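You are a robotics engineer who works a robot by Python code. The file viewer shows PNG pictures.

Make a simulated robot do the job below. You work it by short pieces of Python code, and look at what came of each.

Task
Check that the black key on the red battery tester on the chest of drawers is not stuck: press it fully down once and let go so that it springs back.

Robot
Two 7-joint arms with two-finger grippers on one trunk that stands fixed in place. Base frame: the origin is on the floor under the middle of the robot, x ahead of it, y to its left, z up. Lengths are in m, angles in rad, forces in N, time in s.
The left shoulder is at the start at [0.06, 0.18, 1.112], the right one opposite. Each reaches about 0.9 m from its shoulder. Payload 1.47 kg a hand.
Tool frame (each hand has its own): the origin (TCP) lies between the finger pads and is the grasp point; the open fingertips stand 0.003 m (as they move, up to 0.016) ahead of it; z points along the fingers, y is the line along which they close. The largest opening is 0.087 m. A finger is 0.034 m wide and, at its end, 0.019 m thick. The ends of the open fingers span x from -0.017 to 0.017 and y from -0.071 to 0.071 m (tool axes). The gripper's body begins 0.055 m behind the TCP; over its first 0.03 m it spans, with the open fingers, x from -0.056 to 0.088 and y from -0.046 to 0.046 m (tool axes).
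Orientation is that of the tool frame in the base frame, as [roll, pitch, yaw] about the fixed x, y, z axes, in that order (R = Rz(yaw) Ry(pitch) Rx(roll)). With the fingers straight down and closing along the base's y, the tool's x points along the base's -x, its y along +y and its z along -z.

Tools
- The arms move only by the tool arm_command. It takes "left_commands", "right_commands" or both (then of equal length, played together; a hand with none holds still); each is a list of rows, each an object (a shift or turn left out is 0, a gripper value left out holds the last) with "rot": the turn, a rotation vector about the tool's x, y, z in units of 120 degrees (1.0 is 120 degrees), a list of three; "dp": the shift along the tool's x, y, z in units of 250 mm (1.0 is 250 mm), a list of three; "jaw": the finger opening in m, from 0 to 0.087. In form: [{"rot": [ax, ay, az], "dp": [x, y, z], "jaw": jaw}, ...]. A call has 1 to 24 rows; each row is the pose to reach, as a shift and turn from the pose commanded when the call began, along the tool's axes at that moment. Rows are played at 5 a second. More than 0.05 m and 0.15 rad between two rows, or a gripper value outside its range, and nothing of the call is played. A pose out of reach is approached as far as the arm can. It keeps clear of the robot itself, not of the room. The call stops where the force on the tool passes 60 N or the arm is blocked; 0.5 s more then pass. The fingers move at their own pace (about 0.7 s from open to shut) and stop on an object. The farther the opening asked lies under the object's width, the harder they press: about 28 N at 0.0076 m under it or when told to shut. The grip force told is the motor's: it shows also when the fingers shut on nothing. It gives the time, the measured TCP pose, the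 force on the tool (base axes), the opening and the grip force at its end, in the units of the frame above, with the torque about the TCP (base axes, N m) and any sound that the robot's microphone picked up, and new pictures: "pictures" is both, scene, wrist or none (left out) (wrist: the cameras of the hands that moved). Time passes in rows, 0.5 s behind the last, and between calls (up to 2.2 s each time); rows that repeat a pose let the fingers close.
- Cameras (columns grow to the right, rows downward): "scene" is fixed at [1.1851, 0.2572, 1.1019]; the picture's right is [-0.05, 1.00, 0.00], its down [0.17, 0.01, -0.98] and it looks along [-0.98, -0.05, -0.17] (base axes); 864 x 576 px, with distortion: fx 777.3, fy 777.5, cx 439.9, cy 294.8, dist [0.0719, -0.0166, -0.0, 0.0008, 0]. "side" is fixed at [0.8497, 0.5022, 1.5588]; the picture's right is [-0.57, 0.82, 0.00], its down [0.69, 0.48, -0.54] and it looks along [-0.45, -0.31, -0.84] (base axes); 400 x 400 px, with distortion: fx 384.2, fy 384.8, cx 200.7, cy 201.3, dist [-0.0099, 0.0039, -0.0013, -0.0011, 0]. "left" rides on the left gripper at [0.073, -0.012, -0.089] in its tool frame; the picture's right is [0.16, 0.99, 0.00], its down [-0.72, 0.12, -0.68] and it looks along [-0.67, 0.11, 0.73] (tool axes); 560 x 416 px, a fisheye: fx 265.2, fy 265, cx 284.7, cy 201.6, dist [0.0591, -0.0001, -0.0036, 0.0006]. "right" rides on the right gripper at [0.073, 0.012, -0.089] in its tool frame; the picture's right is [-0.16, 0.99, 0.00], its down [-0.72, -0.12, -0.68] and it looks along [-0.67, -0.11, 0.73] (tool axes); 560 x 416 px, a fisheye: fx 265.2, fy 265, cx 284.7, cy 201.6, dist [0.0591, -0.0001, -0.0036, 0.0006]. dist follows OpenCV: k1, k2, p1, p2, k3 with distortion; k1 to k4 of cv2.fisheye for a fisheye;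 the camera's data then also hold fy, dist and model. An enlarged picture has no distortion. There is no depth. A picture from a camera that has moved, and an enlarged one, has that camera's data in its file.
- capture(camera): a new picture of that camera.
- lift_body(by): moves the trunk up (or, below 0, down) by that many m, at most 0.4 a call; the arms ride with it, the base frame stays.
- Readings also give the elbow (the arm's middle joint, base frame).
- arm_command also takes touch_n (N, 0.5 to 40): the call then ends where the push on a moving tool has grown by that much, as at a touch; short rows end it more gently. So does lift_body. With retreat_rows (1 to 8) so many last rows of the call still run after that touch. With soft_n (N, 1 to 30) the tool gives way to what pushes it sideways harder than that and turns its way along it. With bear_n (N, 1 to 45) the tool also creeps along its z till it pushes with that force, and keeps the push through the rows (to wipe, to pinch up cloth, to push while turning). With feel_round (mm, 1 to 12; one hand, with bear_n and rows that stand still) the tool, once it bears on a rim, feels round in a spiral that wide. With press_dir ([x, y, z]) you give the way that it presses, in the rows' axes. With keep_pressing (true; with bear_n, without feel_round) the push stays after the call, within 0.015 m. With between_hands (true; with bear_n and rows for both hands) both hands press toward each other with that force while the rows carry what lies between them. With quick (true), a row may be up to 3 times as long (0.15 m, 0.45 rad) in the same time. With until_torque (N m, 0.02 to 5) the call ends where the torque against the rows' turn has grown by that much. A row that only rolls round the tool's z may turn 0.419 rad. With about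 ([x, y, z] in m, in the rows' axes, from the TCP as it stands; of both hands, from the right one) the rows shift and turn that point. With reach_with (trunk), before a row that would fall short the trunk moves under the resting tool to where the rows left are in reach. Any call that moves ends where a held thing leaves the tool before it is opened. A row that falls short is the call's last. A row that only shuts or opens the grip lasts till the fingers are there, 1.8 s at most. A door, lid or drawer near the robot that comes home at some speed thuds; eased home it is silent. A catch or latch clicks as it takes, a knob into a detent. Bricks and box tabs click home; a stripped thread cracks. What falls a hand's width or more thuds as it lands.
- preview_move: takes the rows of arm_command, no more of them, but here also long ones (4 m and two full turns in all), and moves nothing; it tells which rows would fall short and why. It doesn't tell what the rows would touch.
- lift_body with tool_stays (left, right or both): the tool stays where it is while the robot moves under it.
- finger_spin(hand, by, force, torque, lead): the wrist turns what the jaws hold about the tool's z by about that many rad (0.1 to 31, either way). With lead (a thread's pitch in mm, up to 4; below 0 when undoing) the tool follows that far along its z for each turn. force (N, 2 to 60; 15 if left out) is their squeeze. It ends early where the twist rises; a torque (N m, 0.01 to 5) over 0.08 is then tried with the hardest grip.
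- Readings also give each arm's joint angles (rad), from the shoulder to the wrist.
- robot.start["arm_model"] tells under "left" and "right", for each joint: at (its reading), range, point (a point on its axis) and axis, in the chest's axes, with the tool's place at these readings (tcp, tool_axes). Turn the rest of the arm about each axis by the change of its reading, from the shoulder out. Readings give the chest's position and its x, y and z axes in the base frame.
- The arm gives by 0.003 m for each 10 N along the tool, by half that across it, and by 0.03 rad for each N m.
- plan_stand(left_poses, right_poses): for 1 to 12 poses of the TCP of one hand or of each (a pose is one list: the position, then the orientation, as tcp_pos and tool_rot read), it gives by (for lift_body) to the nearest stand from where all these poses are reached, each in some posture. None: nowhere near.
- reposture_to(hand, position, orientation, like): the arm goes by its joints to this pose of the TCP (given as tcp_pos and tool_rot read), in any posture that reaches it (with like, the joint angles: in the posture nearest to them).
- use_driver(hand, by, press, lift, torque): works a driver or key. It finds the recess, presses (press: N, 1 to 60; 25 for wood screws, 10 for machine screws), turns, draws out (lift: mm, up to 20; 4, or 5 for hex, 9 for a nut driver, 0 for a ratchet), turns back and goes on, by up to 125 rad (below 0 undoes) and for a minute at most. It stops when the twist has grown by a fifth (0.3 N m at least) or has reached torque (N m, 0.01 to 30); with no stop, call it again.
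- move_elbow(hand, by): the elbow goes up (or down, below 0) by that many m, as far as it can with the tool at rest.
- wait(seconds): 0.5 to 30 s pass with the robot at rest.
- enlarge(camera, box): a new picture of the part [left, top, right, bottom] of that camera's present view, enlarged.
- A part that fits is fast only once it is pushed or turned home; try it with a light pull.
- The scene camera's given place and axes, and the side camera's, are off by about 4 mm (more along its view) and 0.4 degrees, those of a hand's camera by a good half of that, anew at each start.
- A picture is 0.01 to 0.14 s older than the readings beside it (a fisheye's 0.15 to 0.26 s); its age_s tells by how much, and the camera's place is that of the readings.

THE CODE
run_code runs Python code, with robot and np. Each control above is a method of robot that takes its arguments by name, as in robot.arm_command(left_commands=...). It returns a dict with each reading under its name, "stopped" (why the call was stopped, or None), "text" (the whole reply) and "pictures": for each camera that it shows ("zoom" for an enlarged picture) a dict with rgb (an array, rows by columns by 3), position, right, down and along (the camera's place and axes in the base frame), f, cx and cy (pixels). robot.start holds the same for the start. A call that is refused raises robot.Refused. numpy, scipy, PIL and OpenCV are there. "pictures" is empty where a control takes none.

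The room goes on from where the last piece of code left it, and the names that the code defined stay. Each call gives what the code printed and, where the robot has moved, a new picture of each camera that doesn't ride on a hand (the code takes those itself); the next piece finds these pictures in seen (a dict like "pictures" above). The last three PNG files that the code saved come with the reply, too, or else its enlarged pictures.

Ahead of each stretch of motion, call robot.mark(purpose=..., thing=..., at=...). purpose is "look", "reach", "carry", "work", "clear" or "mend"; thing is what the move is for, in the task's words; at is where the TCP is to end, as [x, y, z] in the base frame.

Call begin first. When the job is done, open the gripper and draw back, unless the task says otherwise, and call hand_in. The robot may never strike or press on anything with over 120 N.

Request:
begin()

```text
The code runs in /workdir/runs/start0.
time_s: 0.0
left_tcp_pos: [0.3018, 0.4587, 1.0461]
left_tool_rot: [3.141, 0.001, 3.141]
left_contact_force: [-0.2, -0.2, -1.0]
left_ft_torque: [0.02, 0.02, -0.02]
left_opening: 0.0867
left_grip_force: 0.0
left_joint angles: [0.684, -0.04, -0.051, 2.183, -0.368, 0.792, -0.503]
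left_elbow: [0.0754, 0.3183, 1.4474]
right_tcp_pos: [0.5961, 0.0016, 1.0732]
right_tool_rot: [3.141, -0.001, -3.141]
right_contact_force: [0.7, -0.7, -0.2]
right_ft_torque: [0.0, 0.01, 0.04]
right_opening: 0.0867
right_grip_force: 0.1
right_joint angles: [-0.428, 0.77, -0.052, 1.386, -0.316, 1.143, 0.543]
right_elbow: [0.3135, -0.1503, 1.3734]
trunk travel left (down, up): [-0.112, 0.118]
chest position: [0.0297, 0.0003, 1.1135]
chest axes: [[1.0, -0.0002, 0.0], [0.0002, 1.0, 0.0], [0.0, 0.0, 1.0]]
at 0 s; pictures: scene, side
```

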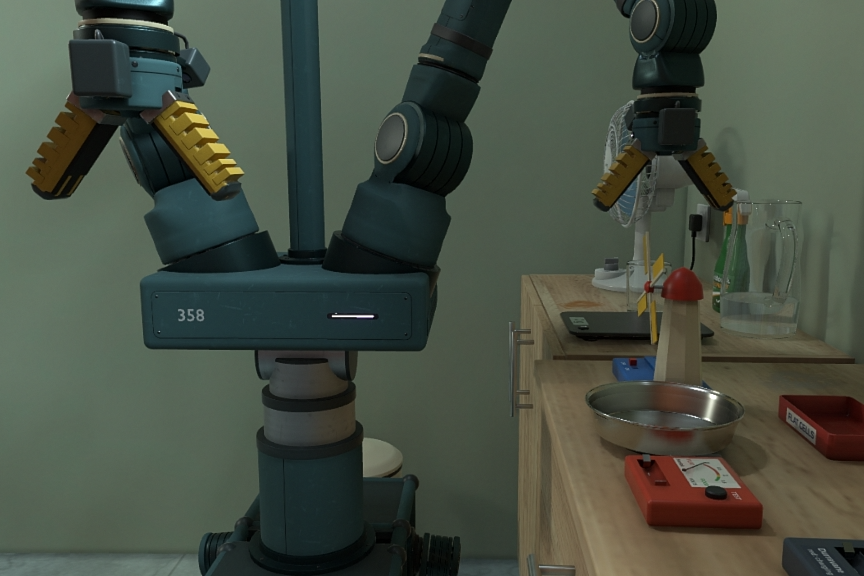

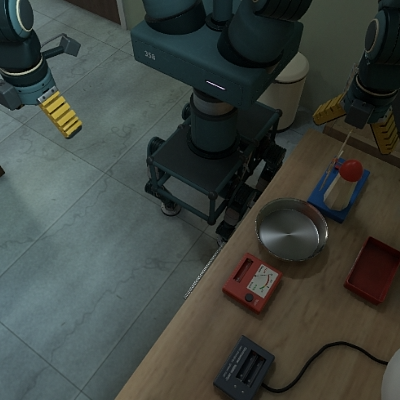

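```python
from PIL import Image
print(robot.start.keys())
z1=robot.enlarge(camera="scene",box=[610,430,790,550])
z2=robot.enlarge(camera="side",box=[210,240,295,325])
zl=robot.capture(camera="left")
for n,z in (("z1",z1),("z2",z2),("zl",zl)):
    for k,p in z["pictures"].items():
        print(n,k,{a:(b if a!='rgb' else b.shape) for a,b in p.items()})
        Image.fromarray(p['rgb']).save(n+".png")
print(robot.start['arm_model'])
```

```text
dict_keys(['stopped', 'text', 'time_s', 'left_tcp_pos', 'left_tool_rot', 'left_contact_force', 'left_ft_torque', 'left_opening', 'left_grip_force', 'left_joint angles', 'left_elbow', 'right_tcp_pos', 'right_tool_rot', 'right_contact_force', 'right_ft_torque', 'right_opening', 'right_grip_force', 'right_joint angles', 'right_elbow', 'trunk travel left (down, up)', 'chest position', 'chest axes', 'pictures', 'arm_model'])
z1 zoom {'position': array([1.1851, 0.2572, 1.1019]), 'right': array([-0.0496,  0.9988,  0.    ]), 'down': array([ 0.1741,  0.0087, -0.9847]), 'along': array([-0.9835, -0.0489, -0.1743]), 'f': 3752.1, 'cx': -805.3, 'cy': -642.3, 'age_s': 0.04, 'rgb': (576, 864, 3)}
z2 zoom {'position': array([0.8497, 0.5022, 1.5588]), 'right': array([-0.5656,  0.8247,  0.    ]), 'down': array([ 0.6935,  0.4757, -0.5411]), 'along': array([-0.4462, -0.306 , -0.841 ]), 'f': 1801.4, 'cx': -43.7, 'cy': -181.4, 'age_s': 0.046, 'rgb': (400, 400, 3)}
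zl left {'position': array([0.2285, 0.4471, 1.1349]), 'right': array([-1.574e-01,  9.875e-01, -9.000e-04]), 'down': array([0.7241, 0.1159, 0.6799]), 'along': array([ 0.6715,  0.1064, -0.7333]), 'f': 265.2, 'cx': 284.7, 'cy': 201.6, 'fy': 265.0, 'dist': array([ 0.0591, -0.0001, -0.0036,  0.0006]), 'model': 'fisheye', 'age_s': 0.174, 'rgb': (416, 560, 3)}
{'left': {'at': [0.68417, -0.04014, -0.05079, 2.18393, -0.36844, 0.79203, -0.50213], 'range': [[-2.25147, 2.25147], [-1.46608, 2.05949], [-2.56563, 2.56563], [0.03491, 2.56563], [-2.86234, 2.86234], [-2.00713, 2.00713], [-3.00197, 3.00197]], 'point': [[0.03, 0.1229, -0.1556], [0.03, 0.1797, 0.0], [0.0266, 0.2145, 0.1035], [0.0465, 0.3199, 0.3376], [0.1287, 0.3804, 0.287], [0.2712, 0.4586, 0.1266], [0.2712, 0.4587, 0.0566]], 'axis': [[0.0, 0.3429, 0.9394], [-0.6321, 0.7279, -0.2657], [0.0311, -0.3188, -0.9473], [-0.6706, 0.6962, -0.2563], [-0.624, -0.3425, 0.7023], [-0.4811, 0.8767, 0.0001], [0.0, -0.0001, 1.0]], 'slides': [False, False, False, False, False, False, False], 'tcp': [0.2712, 0.4587, -0.0658], 'tool_axes': [[-1.0, 0.0002, 0.0], [0.0002, 1.0, 0.0001], [0.0, 0.0001, -1.0]]}, 'right': {'at': [-0.42813, 0.76952, -0.05201, 1.38632, -0.31625, 1.14249, 0.5435], 'range': [[-2.25147, 2.25147], [-1.46608, 2.05949], [-2.56563, 2.56563], [0.03491, 2.56563], [-2.86234, 2.86234], [-2.00713, 2.00713], [-3.00197, 3.00197]], 'point': [[0.03, -0.1229, -0.1556], [0.03, -0.1797, 0.0], [0.0991, -0.1769, 0.0845], [0.2857, -0.1528, 0.2604], [0.3882, -0.1045, 0.2482], [0.5661, 0.0029, 0.1533], [0.5661, 0.0029, 0.0833]], 'axis': [[0.0, 0.3429, -0.9394], [-0.4152, 0.8546, 0.3119], [0.633, 0.0252, 0.7737], [-0.3808, 0.8803, 0.2829], [0.7787, 0.4702, -0.4153], [-0.5169, 0.856, 0.0], [0.0, 0.0, -1.0]], 'slides': [False, False, False, False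, False, False, False], 'tcp': [0.5661, 0.0029, -0.0391], 'tool_axes': [[-1.0, 0.0003, 0.0], [0.0003, 1.0, 0.0], [0.0, 0.0, -1.0]]}}
at 0 s; pictures: z1.png, z2.png, zl.png
```

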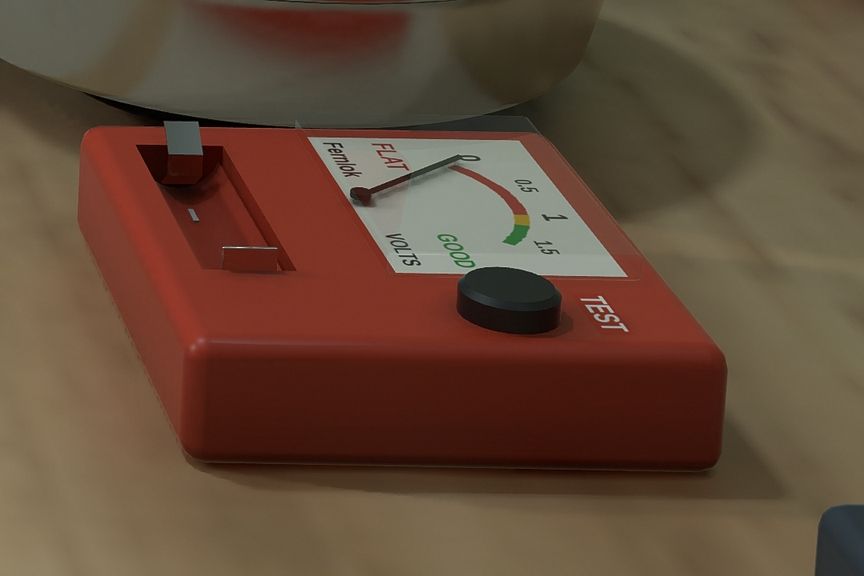

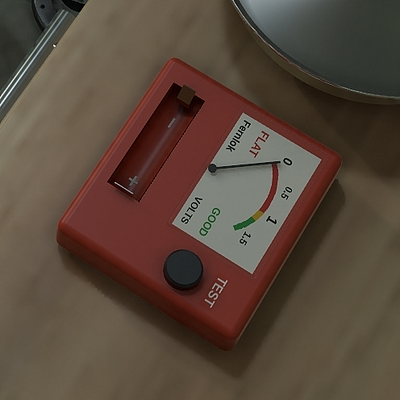

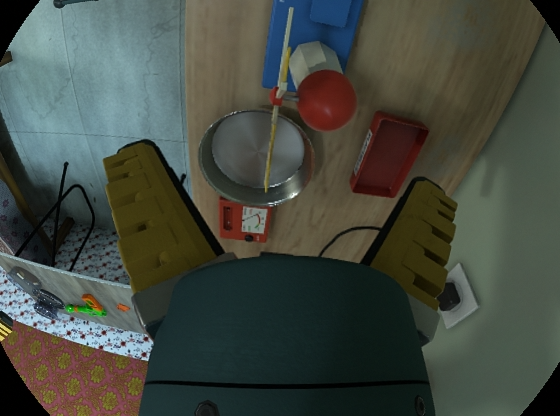

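```python
import cv2
def ray(p,u,v):
    if p.get('model')=='fisheye':
        K=np.array([[p['f'],0,p['cx']],[0,p['fy'],p['cy']],[0,0,1]])
        x,y=cv2.fisheye.undistortPoints(np.array([[[u,v]]],float),K,np.array(p['dist'],float))[0,0]
    elif 'dist' in p:
        K=np.array([[p['f'],0,p['cx']],[0,p['fy'],p['cy']],[0,0,1]])
        x,y=cv2.undistortPoints(np.array([[[u,v]]],float),K,np.array(p['dist'],float))[0,0]
    else:
        x,y=(u-p['cx'])/p['f'],(v-p['cy'])/p['f']
    d=x*p['right']+y*p['down']+p['along']
    return np.array(p['position']),d/np.linalg.norm(d)
def tri(*rs):
    A=np.zeros((3,3));b=np.zeros(3)
    for o,d in rs:
        M=np.eye(3)-np.outer(d,d);A+=M;b+=M@o
    X=np.linalg.solve(A,b)
    return X.round(4),[round(float(np.linalg.norm(np.cross(X-o,d))),4) for o,d in rs]
P1=z1['pictures']['zoom'];P2=z2['pictures']['zoom'];PL=zl['pictures']['left']
print('key',tri(ray(P1,509,285),ray(P2,183,268)))
print('key3',tri(ray(P1,509,285),ray(P2,183,268),ray(PL,249,238)))
print('pivot',tri(ray(P1,360,193),ray(P2,212,168)))
print('dial c',tri(ray(P1,627,277),ray(P2,252,274)),tri(ray(P1,396,272),ray(P2,173,224)),tri(ray(P1,520,141),ray(P2,324,174)))
print('corner',tri(ray(P1,195,345),ray(P2,59,224)),tri(ray(P1,722,348),ray(P2,236,338)))
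S=robot.start['pictures']
print('mill top',tri(ray(S['scene'],682,283),ray(S['side'],351,170),ray(PL,327,99)))
print('sail top',tri(ray(S['scene'],646,232),ray(S['side'],351,128)))
z3=robot.enlarge(camera="scene",box=[560,180,864,470])
z4=robot.enlarge(camera="side",box=[240,90,400,290])
z5=robot.enlarge(camera="left",box=[205,180,295,260])
for n,z in (("z3",z3),("z4",z4),("z5",z5)):
    for k,p in z["pictures"].items():
        Image.fromarray(p['rgb']).save(n+".png")
```

```text
key (array([0.5987, 0.442 , 0.8465]), [0.0008, 0.0008])
key3 (array([0.5951, 0.4422, 0.8424]), [0.0028, 0.0022, 0.0022])
pivot (array([0.5535, 0.4297, 0.8433]), [0.0007, 0.0007])
dial c (array([0.5833, 0.466 , 0.8417]), [0.0009, 0.0009]) (array([0.5831, 0.4284, 0.8415]), [0.0005, 0.0005]) (array([0.5277, 0.4674, 0.8424]), [0.0018, 0.0018])
corner (array([0.6092, 0.3895, 0.8397]), [0.0008, 0.0008]) (array([0.6094, 0.4732, 0.841 ]), [0.0004, 0.0004])
mill top (array([0.2945, 0.4872, 0.9555]), [0.0047, 0.0052, 0.0035])
sail top (array([0.2619, 0.4503, 1.0157]), [0.0021, 0.0021])
at 0 s; pictures: z3.png, z4.png, z5.png
```

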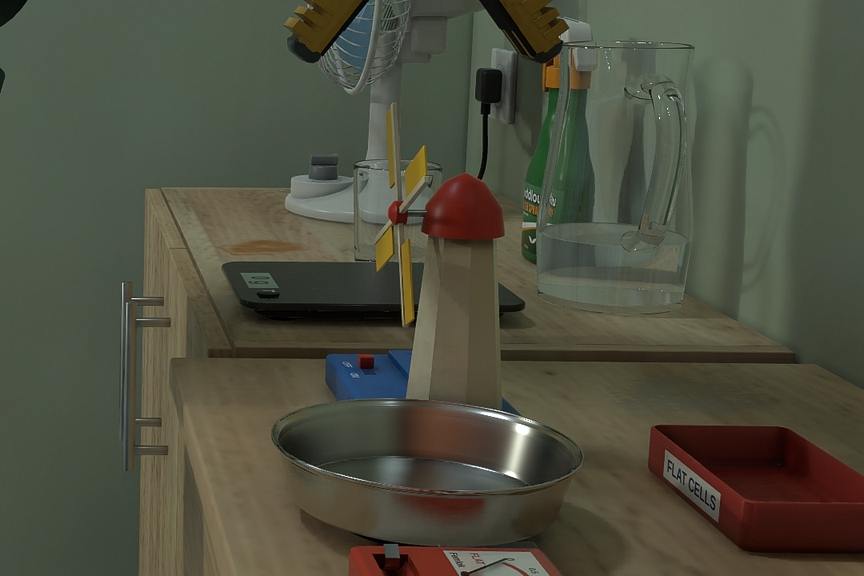

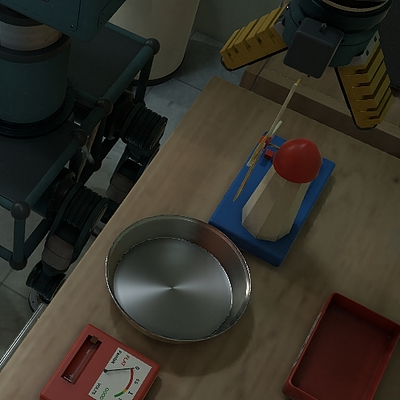

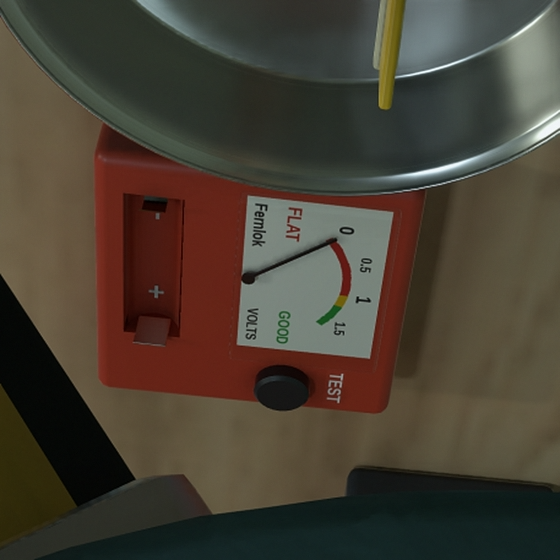

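```python
P5=z5['pictures']['zoom']
print('key3',tri(ray(P1,509,285),ray(P2,183,268),ray(P5,281,392)))
z6=robot.enlarge(camera="scene",box=[10,70,260,220])
z7=robot.enlarge(camera="side",box=[0,50,110,160])
z8=robot.capture(camera="right")
for n,z in (("z6",z6),("z7",z7),("z8",z8)):
    for k,p in z["pictures"].items():
        Image.fromarray(p['rgb']).save(n+".png")
def onz(r,z):
    o,d=r;return (o+d*(z-o[2])/d[2]).round(4)
for z in (0.82,0.95,1.1,1.2): print(onz(ray(S['side'],383,385),z))
```

```text
key3 (array([0.5961, 0.4422, 0.8435]), [0.0021, 0.0017, 0.0015])
[0.5928 0.7148 0.82  ]
[0.638  0.6774 0.95  ]
[0.6901 0.6342 1.1   ]
[0.7249 0.6054 1.2   ]
at 0 s; pictures: z6.png, z7.png, z8.png
```

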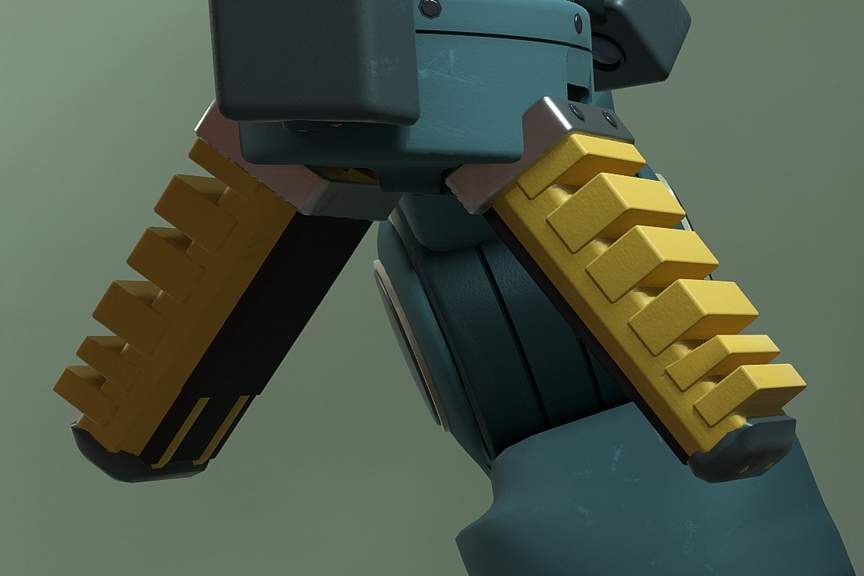

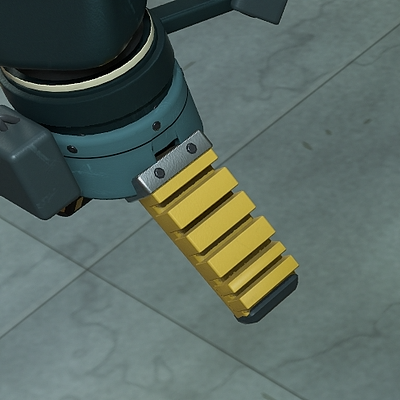

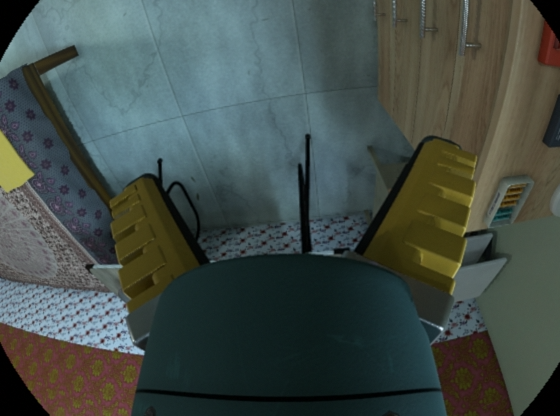

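```python
from scipy.spatial.transform import Rotation as Rot
R0=Rot.from_euler('xyz',robot.start['left_tool_rot']).as_matrix()
p0=np.array(robot.start['left_tcp_pos'])
goal=np.array([0.600,0.442,0.885])
C=[p0,np.array([0.48,0.448,1.075]),np.array([0.600,0.442,1.03]),goal]
t=np.linspace(0,1,400)[:,None]
B=(1-t)**3*C[0]+3*(1-t)**2*t*C[1]+3*(1-t)*t**2*C[2]+t**3*C[3]
s=np.r_[0,np.cumsum(np.linalg.norm(np.diff(B,axis=0),axis=1))]
N=16
u=np.arange(1,N+1)/N; u=(3*u**2-2*u**3)*s[-1]
W=np.stack([np.interp(u,s,B[:,i]) for i in range(3)],1)
rows=[{"dp":(R0.T@(w-p0)/0.25).tolist(),"jaw":(0.087 if w[0]<0.39 else 0.0)} for w in W]
print(W.round(3))
pv=robot.preview_move(left_commands=rows);print(pv['text'])
```

```text
[[0.306 0.458 1.047]
 [0.319 0.458 1.049]
 [0.338 0.457 1.051]
 [0.363 0.455 1.053]
 [0.393 0.453 1.054]
 [0.427 0.451 1.053]
 [0.462 0.449 1.049]
 [0.498 0.447 1.039]
 [0.532 0.446 1.023]
 [0.559 0.444 1.001]
 [0.579 0.443 0.974]
 [0.591 0.442 0.946]
 [0.597 0.442 0.922]
 [0.599 0.442 0.902]
 [0.6   0.442 0.889]
 [0.6   0.442 0.885]]
every row is in reach
at 0 s; pictures: scene, side
```

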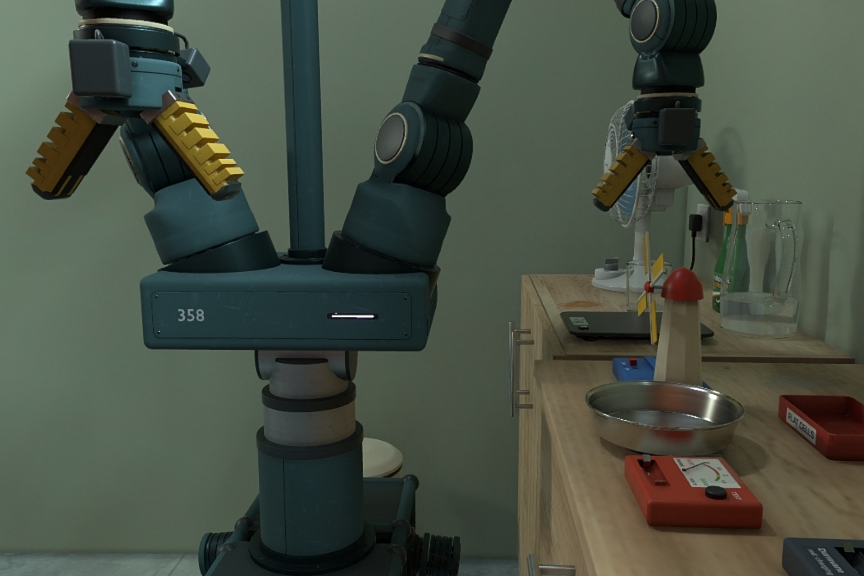

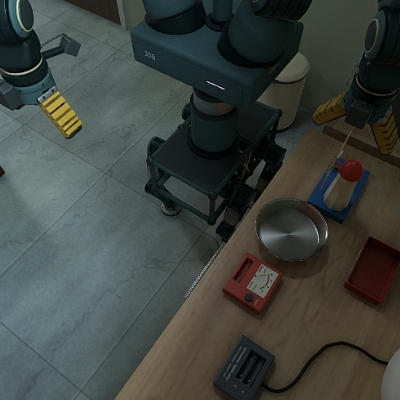

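```python
robot.mark(purpose="reach",thing="black key on the red battery tester",at=goal.tolist())
r=robot.arm_command(left_commands=rows,pictures="wrist")
print(r['text'])
def snap(tag,boxes):
    out={}
    for cam,box in boxes.items():
        p=robot.enlarge(camera=cam,box=box)['pictures']['zoom'];out[cam]=p
        Image.fromarray(p['rgb']).save(f"{tag}_{cam}.png")
    return out
BX={"scene":[610,430,790,550],"side":[210,240,295,325],"left":[170,120,370,320]}
A=snap("a",BX)
```

```text
time_s: 3.6
left_tcp_pos: [0.5995, 0.4419, 0.8837]
left_tool_rot: [3.137, -0.002, 3.141]
left_contact_force: [0.0, -1.5, 0.3]
left_ft_torque: [-0.01, -0.04, -0.01]
left_opening: 0.0
left_grip_force: 18.5
left_joint angles: [0.452, 0.85, 0.014, 1.312, -0.435, 0.873, -0.18]
left_elbow: [0.3281, 0.3743, 1.2685]
right_tcp_pos: [0.5961, 0.0016, 1.0732]
right_tool_rot: [3.141, -0.001, -3.141]
right_contact_force: [0.5, -0.3, 0.3]
right_ft_torque: [-0.01, -0.02, 0.01]
right_opening: 0.0867
right_grip_force: 0.0
right_joint angles: [-0.428, 0.77, -0.052, 1.386, -0.316, 1.143, 0.543]
right_elbow: [0.3135, -0.1503, 1.3734]
left joints allow a turn about the tool's z of: [3.142, -4.014]
trunk travel left (down, up): [-0.112, 0.118]
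chest position: [0.0298, 0.0003, 1.1135]
chest axes: [[1.0, 0.0, -0.0001], [0.0, 1.0, 0.0], [0.0001, 0.0, 1.0]]
at 4 s; pictures: scene, side, a_scene.png, a_side.png, a_left.png
```

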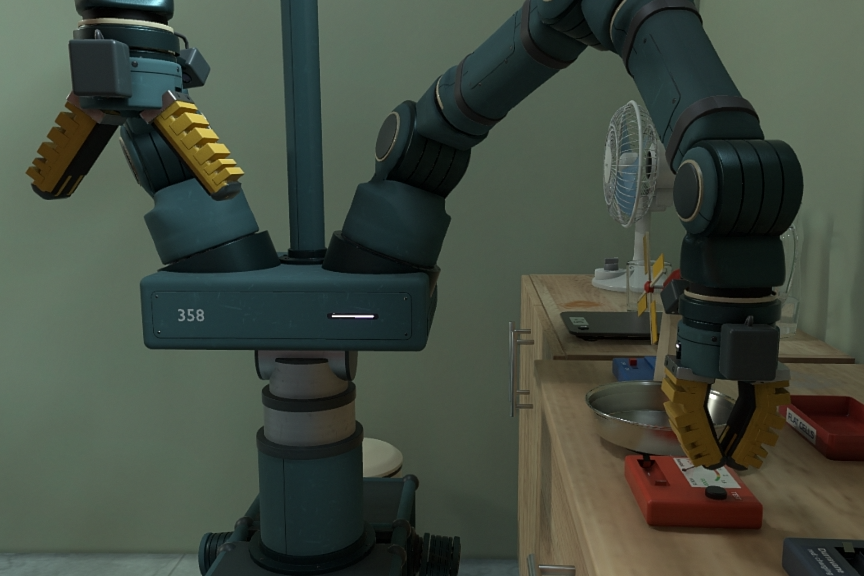

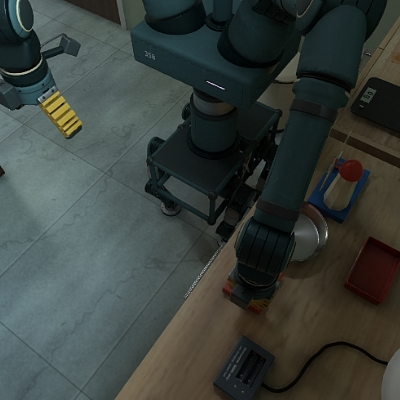

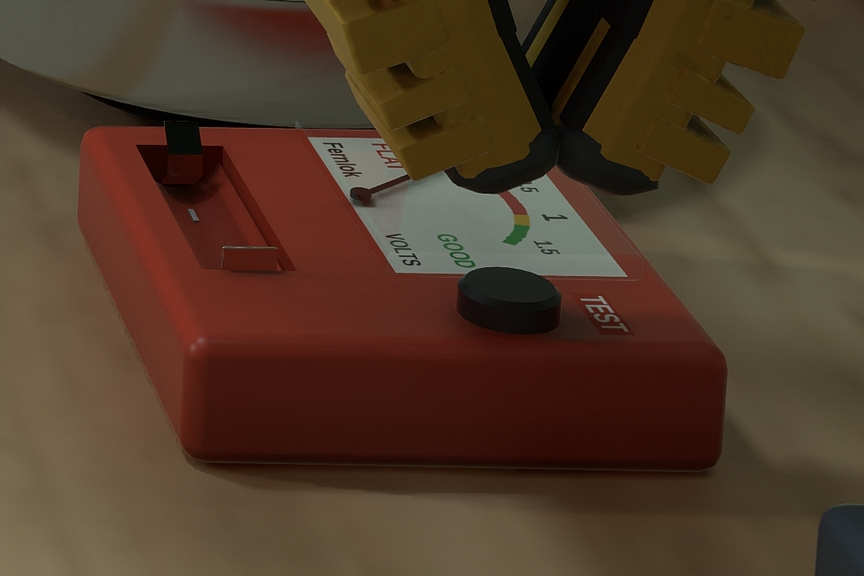

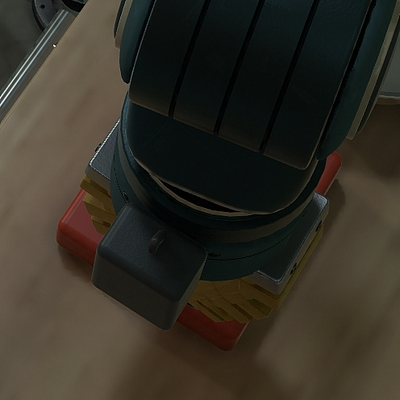

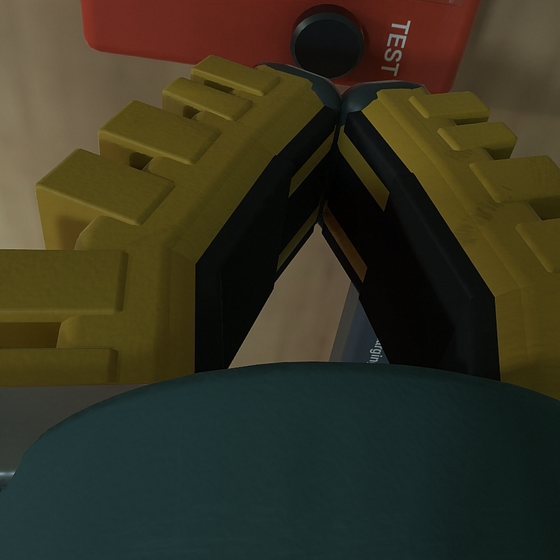

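```python
Bz=snap("b",{"scene":[676,446,772,510],"left":[240,90,340,190]})
Image.fromarray(r['pictures']['left']['rgb']).save("b_full.png")
for k,p in Bz.items(): print(k,{a:(b if a!='rgb' else b.shape) for a,b in p.items()})
```

```text
scene {'position': array([1.1851, 0.2572, 1.1019]), 'right': array([-0.0496,  0.9988,  0.    ]), 'down': array([ 0.1741,  0.0087, -0.9847]), 'along': array([-0.9835, -0.0489, -0.1743]), 'f': 7032.2, 'cx': -2101.7, 'cy': -1347.3, 'age_s': 0.035, 'rgb': (576, 864, 3)}
left {'position': array([0.5278, 0.429 , 0.9733]), 'right': array([-0.1579,  0.9874,  0.003 ]), 'down': array([0.7241, 0.1137, 0.6802]), 'along': array([ 0.6714,  0.1097, -0.7329]), 'f': 1383.2, 'cx': 249.8, 'cy': 620.5, 'age_s': 0.203, 'rgb': (560, 560, 3)}
at 4 s; pictures: b_scene.png, b_left.png, b_full.png
```

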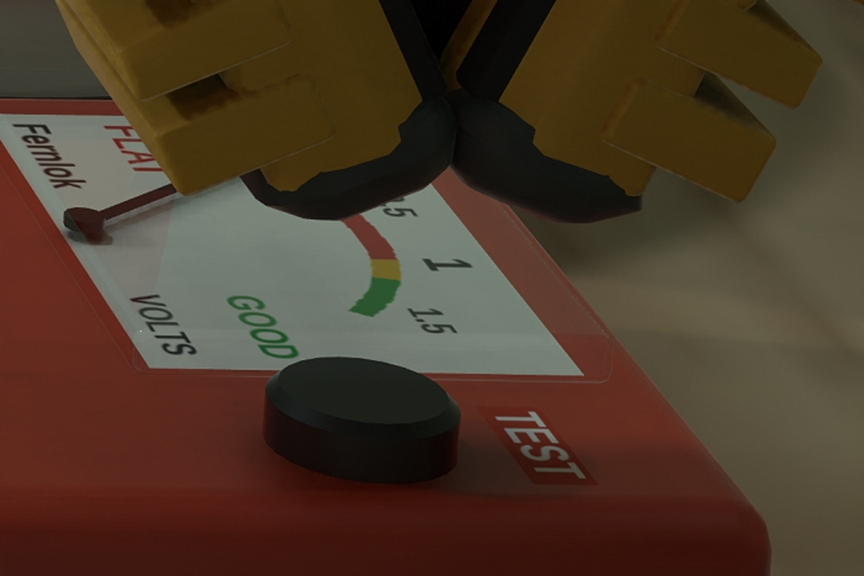

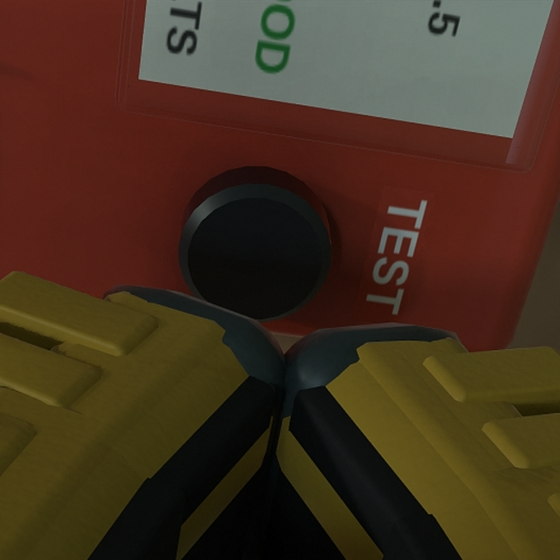

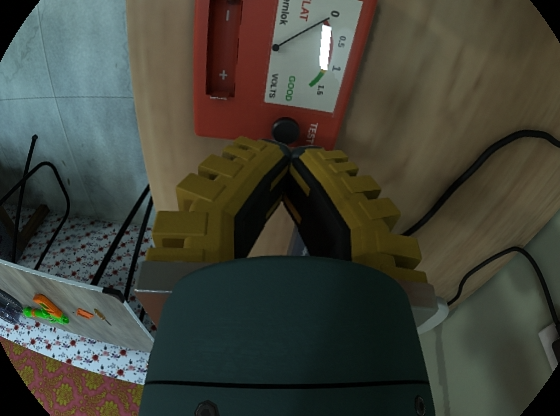

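```python
Bs,Bl=Bz['scene'],Bz['left']
def proj(p,X):
    d=np.array(X)-p['position'];z=d@p['along']
    return np.round([p['cx']+p['f']*(d@p['right'])/z,p['cy']+p['f']*(d@p['down'])/z],1)
print('key',tri(ray(Bs,363,390),ray(Bl,256,258)))
print('key hand only',tri(ray(P5,281,392),ray(Bl,256,258)))
print('key all',tri(ray(Bs,363,390),ray(Bl,256,258),ray(P5,281,392),ray(P2,183,268)))
print('dial',tri(ray(Bs,149,368),ray(Bl,139,79)),tri(ray(Bs,583,376),ray(Bl,512,137)))
print('glass',tri(ray(Bs,608,381),ray(Bl,528,145)),tri(ray(Bs,610,338),ray(Bl,530,170)))
def onx(r,x):
    o,d=r;return (o+d*(x-o[0])/d[0]).round(4)
for n,uv,x in (('ribL',(180,196),.6165),('ribR',(738,202),.6165),('ribL2',(140,99),.6165),('ribR2',(795,108),.6165),('meet',(455,125),.613),('lowL',(325,219),.610),('lowR',(578,222),.610),('notch',(452,168),.61)):
    print(n,onx(ray(Bs,*uv),x))
for n,uv,x in (('meet',(283,380),.586),('ribL',(18,271),.5825),('tipL',(106,291),.586),('tipR',(458,336),.586)):
    print(n,onx(ray(Bl,*uv),x))
Al=A['left']
print(onx(ray(Al,207,55),.5825),onx(ray(Al,471,91),.5825))
print(onx(ray(Bs,385,483),.604),onx(ray(Bs,385,437),.604),onx(ray(Bs,385,424),.603))
```

```text
key (array([0.596 , 0.4423, 0.8449]), [0.0014, 0.0014])
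key hand only (array([0.5985, 0.4417, 0.8395]), [0.0003, 0.0003])
key all (array([0.5962, 0.4419, 0.8435]), [0.0024, 0.0009, 0.0016, 0.0014])
dial (array([0.5814, 0.4282, 0.8404]), [0.0011, 0.0011]) (array([0.5816, 0.4659, 0.8402]), [0.0016, 0.0016])
glass (array([0.5822, 0.4679, 0.84  ]), [0.0017, 0.0017]) (array([0.5829, 0.4676, 0.8443]), [0.0017, 0.0017])
ribL [0.6165 0.4211 0.871 ]
ribR [0.6165 0.4671 0.8714]
ribL2 [0.6165 0.4173 0.8795]
ribR2 [0.6165 0.4712 0.8798]
meet [0.613  0.4446 0.8764]
lowL [0.61   0.4352 0.8665]
lowR [0.61   0.4563 0.8667]
notch [0.61   0.4455 0.8713]
meet [0.586  0.4412 0.8819]
ribL [0.5825 0.42   0.8771]
tipL [0.586  0.4267 0.8722]
tipR [0.586  0.4564 0.8715]
[0.5825 0.4192 0.8775] [0.5825 0.4626 0.8771]
[0.604  0.4436 0.8401] [0.604  0.4433 0.8443] [0.603  0.4436 0.8451]
at 4 s; pictures: none, as the robot has not moved
```

```python
cur_p=goal.copy();cur_R=R0.copy()
def rows_to(p,R,fr,jaw=None):
    rv=Rot.from_matrix(cur_R.T@R).as_rotvec();d=cur_R.T@(np.array(p)-cur_p)
    return [dict(dp=(d*f/0.25).tolist(),rot=(rv*f/np.radians(120)).tolist(),**({} if jaw is None else {"jaw":jaw})) for f in fr]
R1=Rot.from_euler('x',7,degrees=True).as_matrix()@R0
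p1=np.array([0.602,0.4505,0.869])
robot.mark(purpose="reach",thing="black key on the red battery tester",at=p1.tolist())
r=robot.arm_command(left_commands=rows_to(p1,R1,[.25,.55,.82,1]),touch_n=4)
cur_p,cur_R=p1,R1
print(r['text'])
BX={"scene":[676,456,772,520],"left":[220,110,320,210]}
Cz=snap("c",BX)
```

```text
time_s: 4.8
left_tcp_pos: [0.6028, 0.4505, 0.8695]
left_tool_rot: [3.019, -0.001, 3.141]
left_contact_force: [-0.1, 0.0, -1.0]
left_ft_torque: [0.02, -0.02, 0.03]
left_opening: 0.0
left_grip_force: 19.1
left_joint angles: [0.401, 0.876, -0.052, 1.33, -0.548, 0.806, -0.073]
left_elbow: [0.3393, 0.3649, 1.2628]
right_tcp_pos: [0.5961, 0.0014, 1.0733]
right_tool_rot: [3.141, -0.001, -3.141]
right_contact_force: [-0.1, 0.1, -0.7]
right_ft_torque: [0.03, -0.01, 0.0]
right_opening: 0.0867
right_grip_force: 0.1
right_joint angles: [-0.428, 0.77, -0.052, 1.386, -0.316, 1.143, 0.543]
right_elbow: [0.3135, -0.1503, 1.3734]
left joints allow a turn about the tool's z of: [3.142, -4.014]
trunk travel left (down, up): [-0.112, 0.118]
chest position: [0.0297, 0.0002, 1.1133]
chest axes: [[1.0, 0.0, 0.0], [0.0, 1.0, 0.0001], [0.0, -0.0001, 1.0]]
at 5 s; pictures: scene, side, c_scene.png, c_left.png
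```

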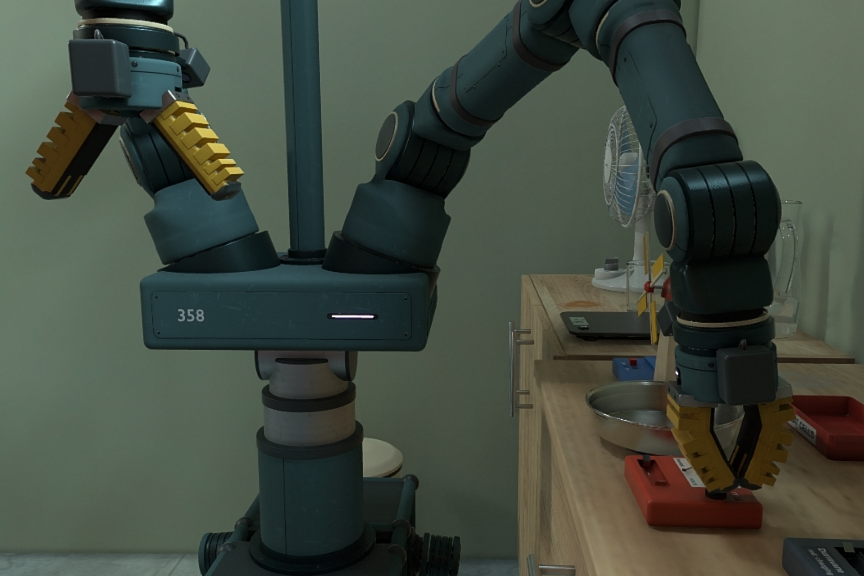

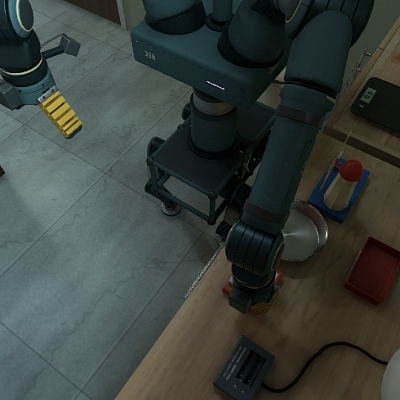

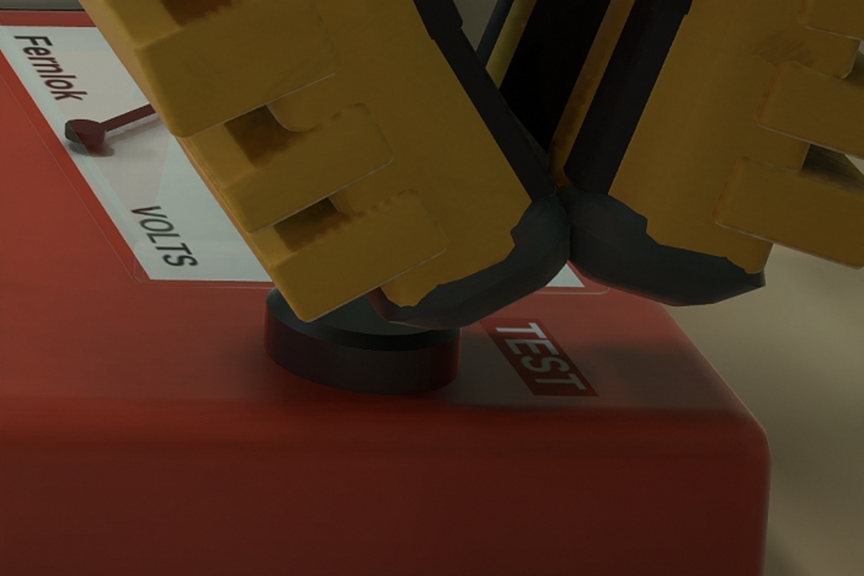

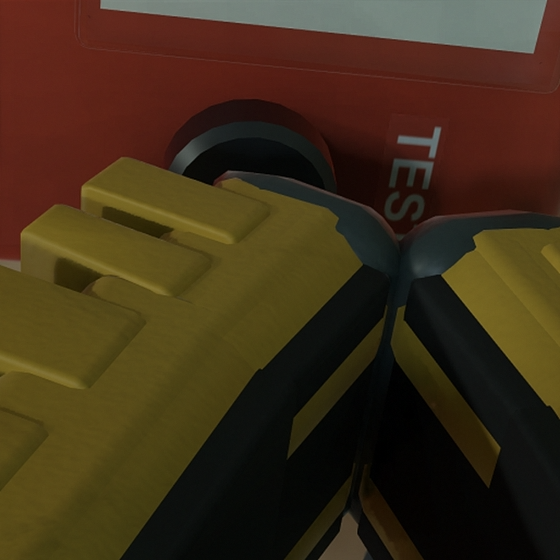

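```python
p2=p1+np.array([-0.001,0,-0.019])
robot.mark(purpose="work",thing="black key on the red battery tester",at=[0.6015,0.4505,0.857])
r=robot.arm_command(left_commands=rows_to(p2,R1,np.arange(1,20)/19),touch_n=8)
print(r['text'])
Dz=snap("d",BX)
```

```text
time_s: 8.6
left_tcp_pos: [0.601, 0.4498, 0.8594]
left_tool_rot: [3.019, -0.001, 3.141]
left_contact_force: [-0.4, -0.6, 1.3]
left_ft_torque: [-0.02, 0.0, 0.0]
left_opening: 0.0
left_grip_force: 19.3
left_joint angles: [0.405, 0.892, -0.058, 1.328, -0.55, 0.791, -0.07]
left_elbow: [0.3435, 0.3622, 1.255]
right_tcp_pos: [0.5959, 0.0015, 1.0733]
right_tool_rot: [3.141, -0.001, -3.141]
right_contact_force: [0.0, 0.3, -0.5]
right_ft_torque: [-0.03, 0.0, 0.02]
right_opening: 0.0867
right_grip_force: 0.0
right_joint angles: [-0.428, 0.77, -0.052, 1.386, -0.316, 1.143, 0.543]
right_elbow: [0.3135, -0.1503, 1.3734]
left joints allow a turn about the tool's z of: [3.142, -4.014]
trunk travel left (down, up): [-0.111, 0.119]
chest position: [0.0296, 0.0002, 1.1132]
chest axes: [[1.0, 0.0, 0.0001], [0.0, 1.0, 0.0001], [-0.0001, -0.0001, 1.0]]
heard: click
stopped in row 16 (left hand): the force on the tool changed by as much as was asked; the commanded pose now lies on the row's line, as far along as the tool got
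at 9 s; pictures: scene, side, d_scene.png, d_left.png
```

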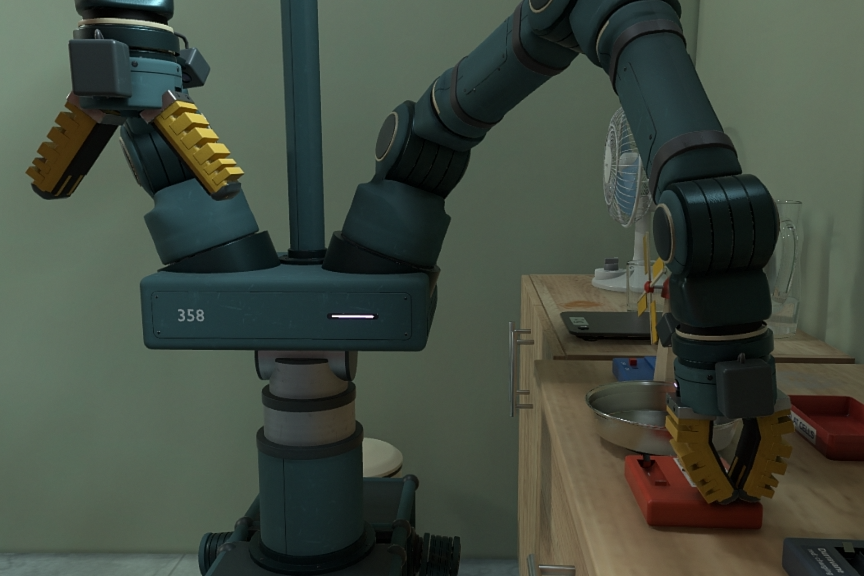

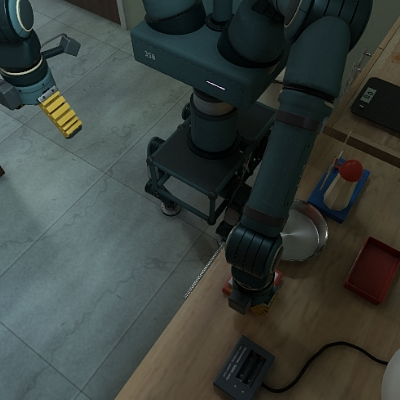

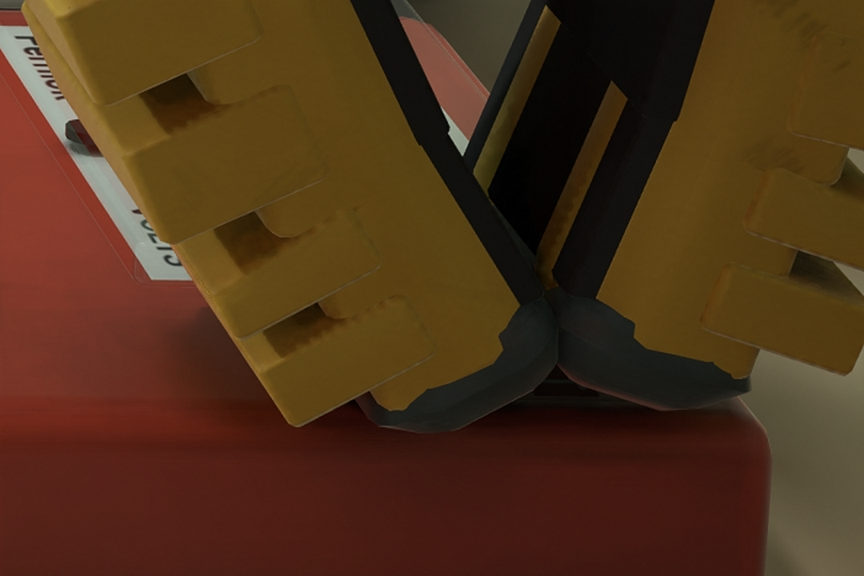

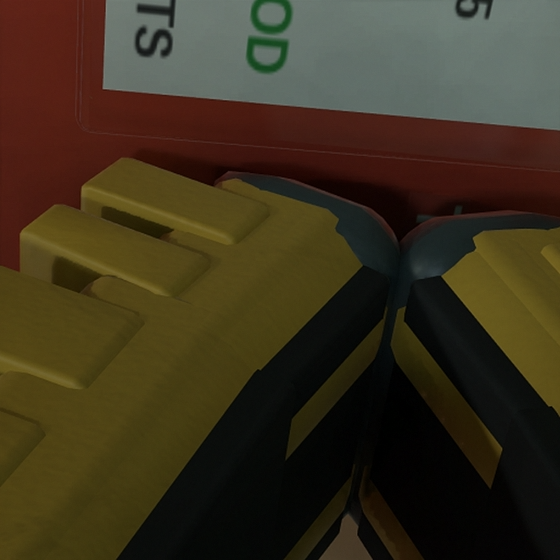

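```python
cur_p=np.array(r['left_tcp_pos']);cur_R=R1
p3=np.array([0.598,0.447,0.99])
fr=[.05,.16,.34,.56,.77,.93,1]
rw=rows_to(p3,R0,fr)
for i,w in enumerate(rw): w['jaw']=0.0 if i<2 else 0.087
robot.mark(purpose="clear",thing="black key on the red battery tester",at=p3.tolist())
r=robot.arm_command(left_commands=rw)
print(r['text'])
E=snap("e",{"scene":[610,430,790,550]})
a=P1['rgb'][230:360,420:660];b=E['scene']['rgb'][230:360,420:660]
Image.fromarray(np.hstack([a,b])).resize((1440,390),Image.LANCZOS).save("cmp.png")
```

```text
time_s: 10.5
left_tcp_pos: [0.5986, 0.4466, 0.9886]
left_tool_rot: [-3.141, -0.002, 3.141]
left_contact_force: [0.6, -0.1, 0.4]
left_ft_torque: [-0.04, 0.0, 0.02]
left_opening: 0.0869
left_grip_force: 0.1
left_joint angles: [0.426, 0.695, 0.045, 1.286, -0.407, 1.059, -0.209]
left_elbow: [0.2987, 0.369, 1.3177]
right_tcp_pos: [0.596, 0.0014, 1.0732]
right_tool_rot: [3.141, -0.001, -3.141]
right_contact_force: [0.1, 0.0, -0.2]
right_ft_torque: [-0.01, 0.02, -0.01]
right_opening: 0.0867
right_grip_force: 0.1
right_joint angles: [-0.428, 0.77, -0.052, 1.386, -0.316, 1.143, 0.543]
right_elbow: [0.3135, -0.1503, 1.3734]
left joints allow a turn about the tool's z of: [3.142, -4.014]
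trunk travel left (down, up): [-0.111, 0.119]
chest position: [0.0297, 0.0001, 1.1132]
chest axes: [[1.0, 0.0, 0.0], [0.0, 1.0, 0.0002], [0.0, -0.0002, 1.0]]
at 10 s; pictures: scene, side, e_scene.png, cmp.png
```

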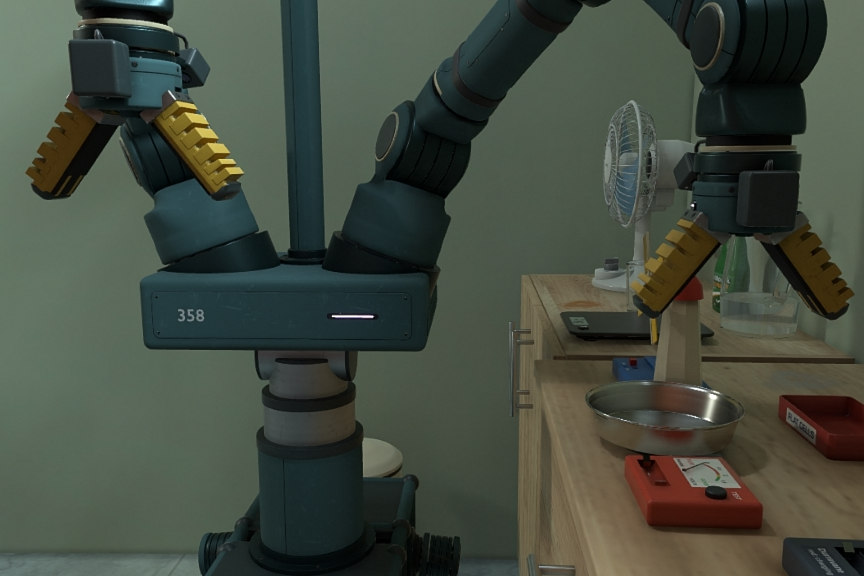

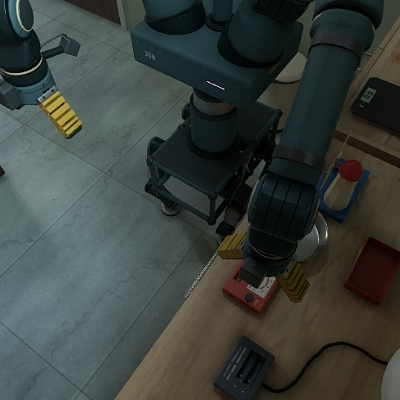

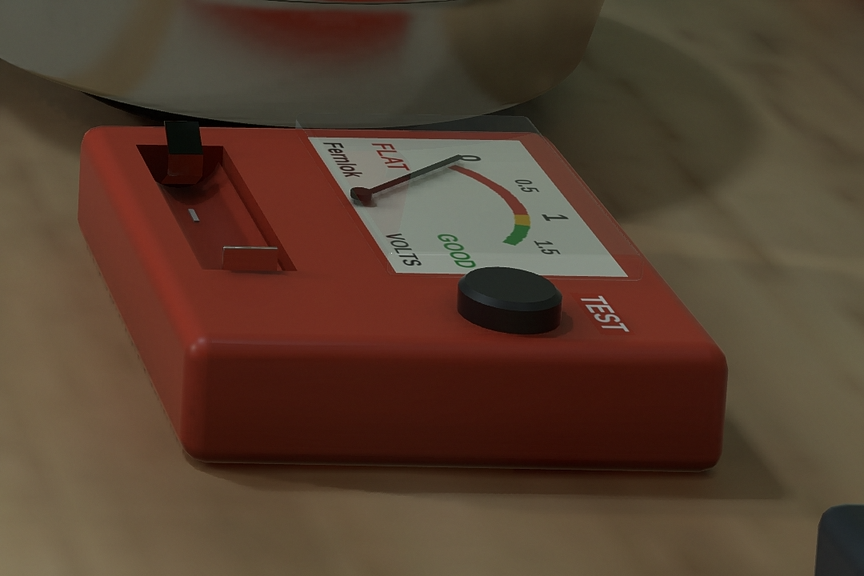

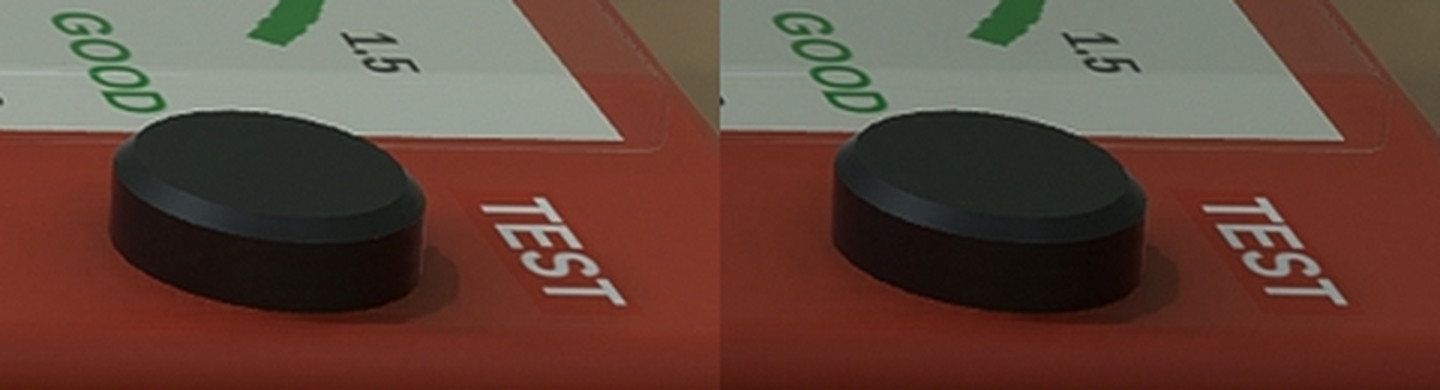

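Request:
hand_in()

```text
Handed in.
```

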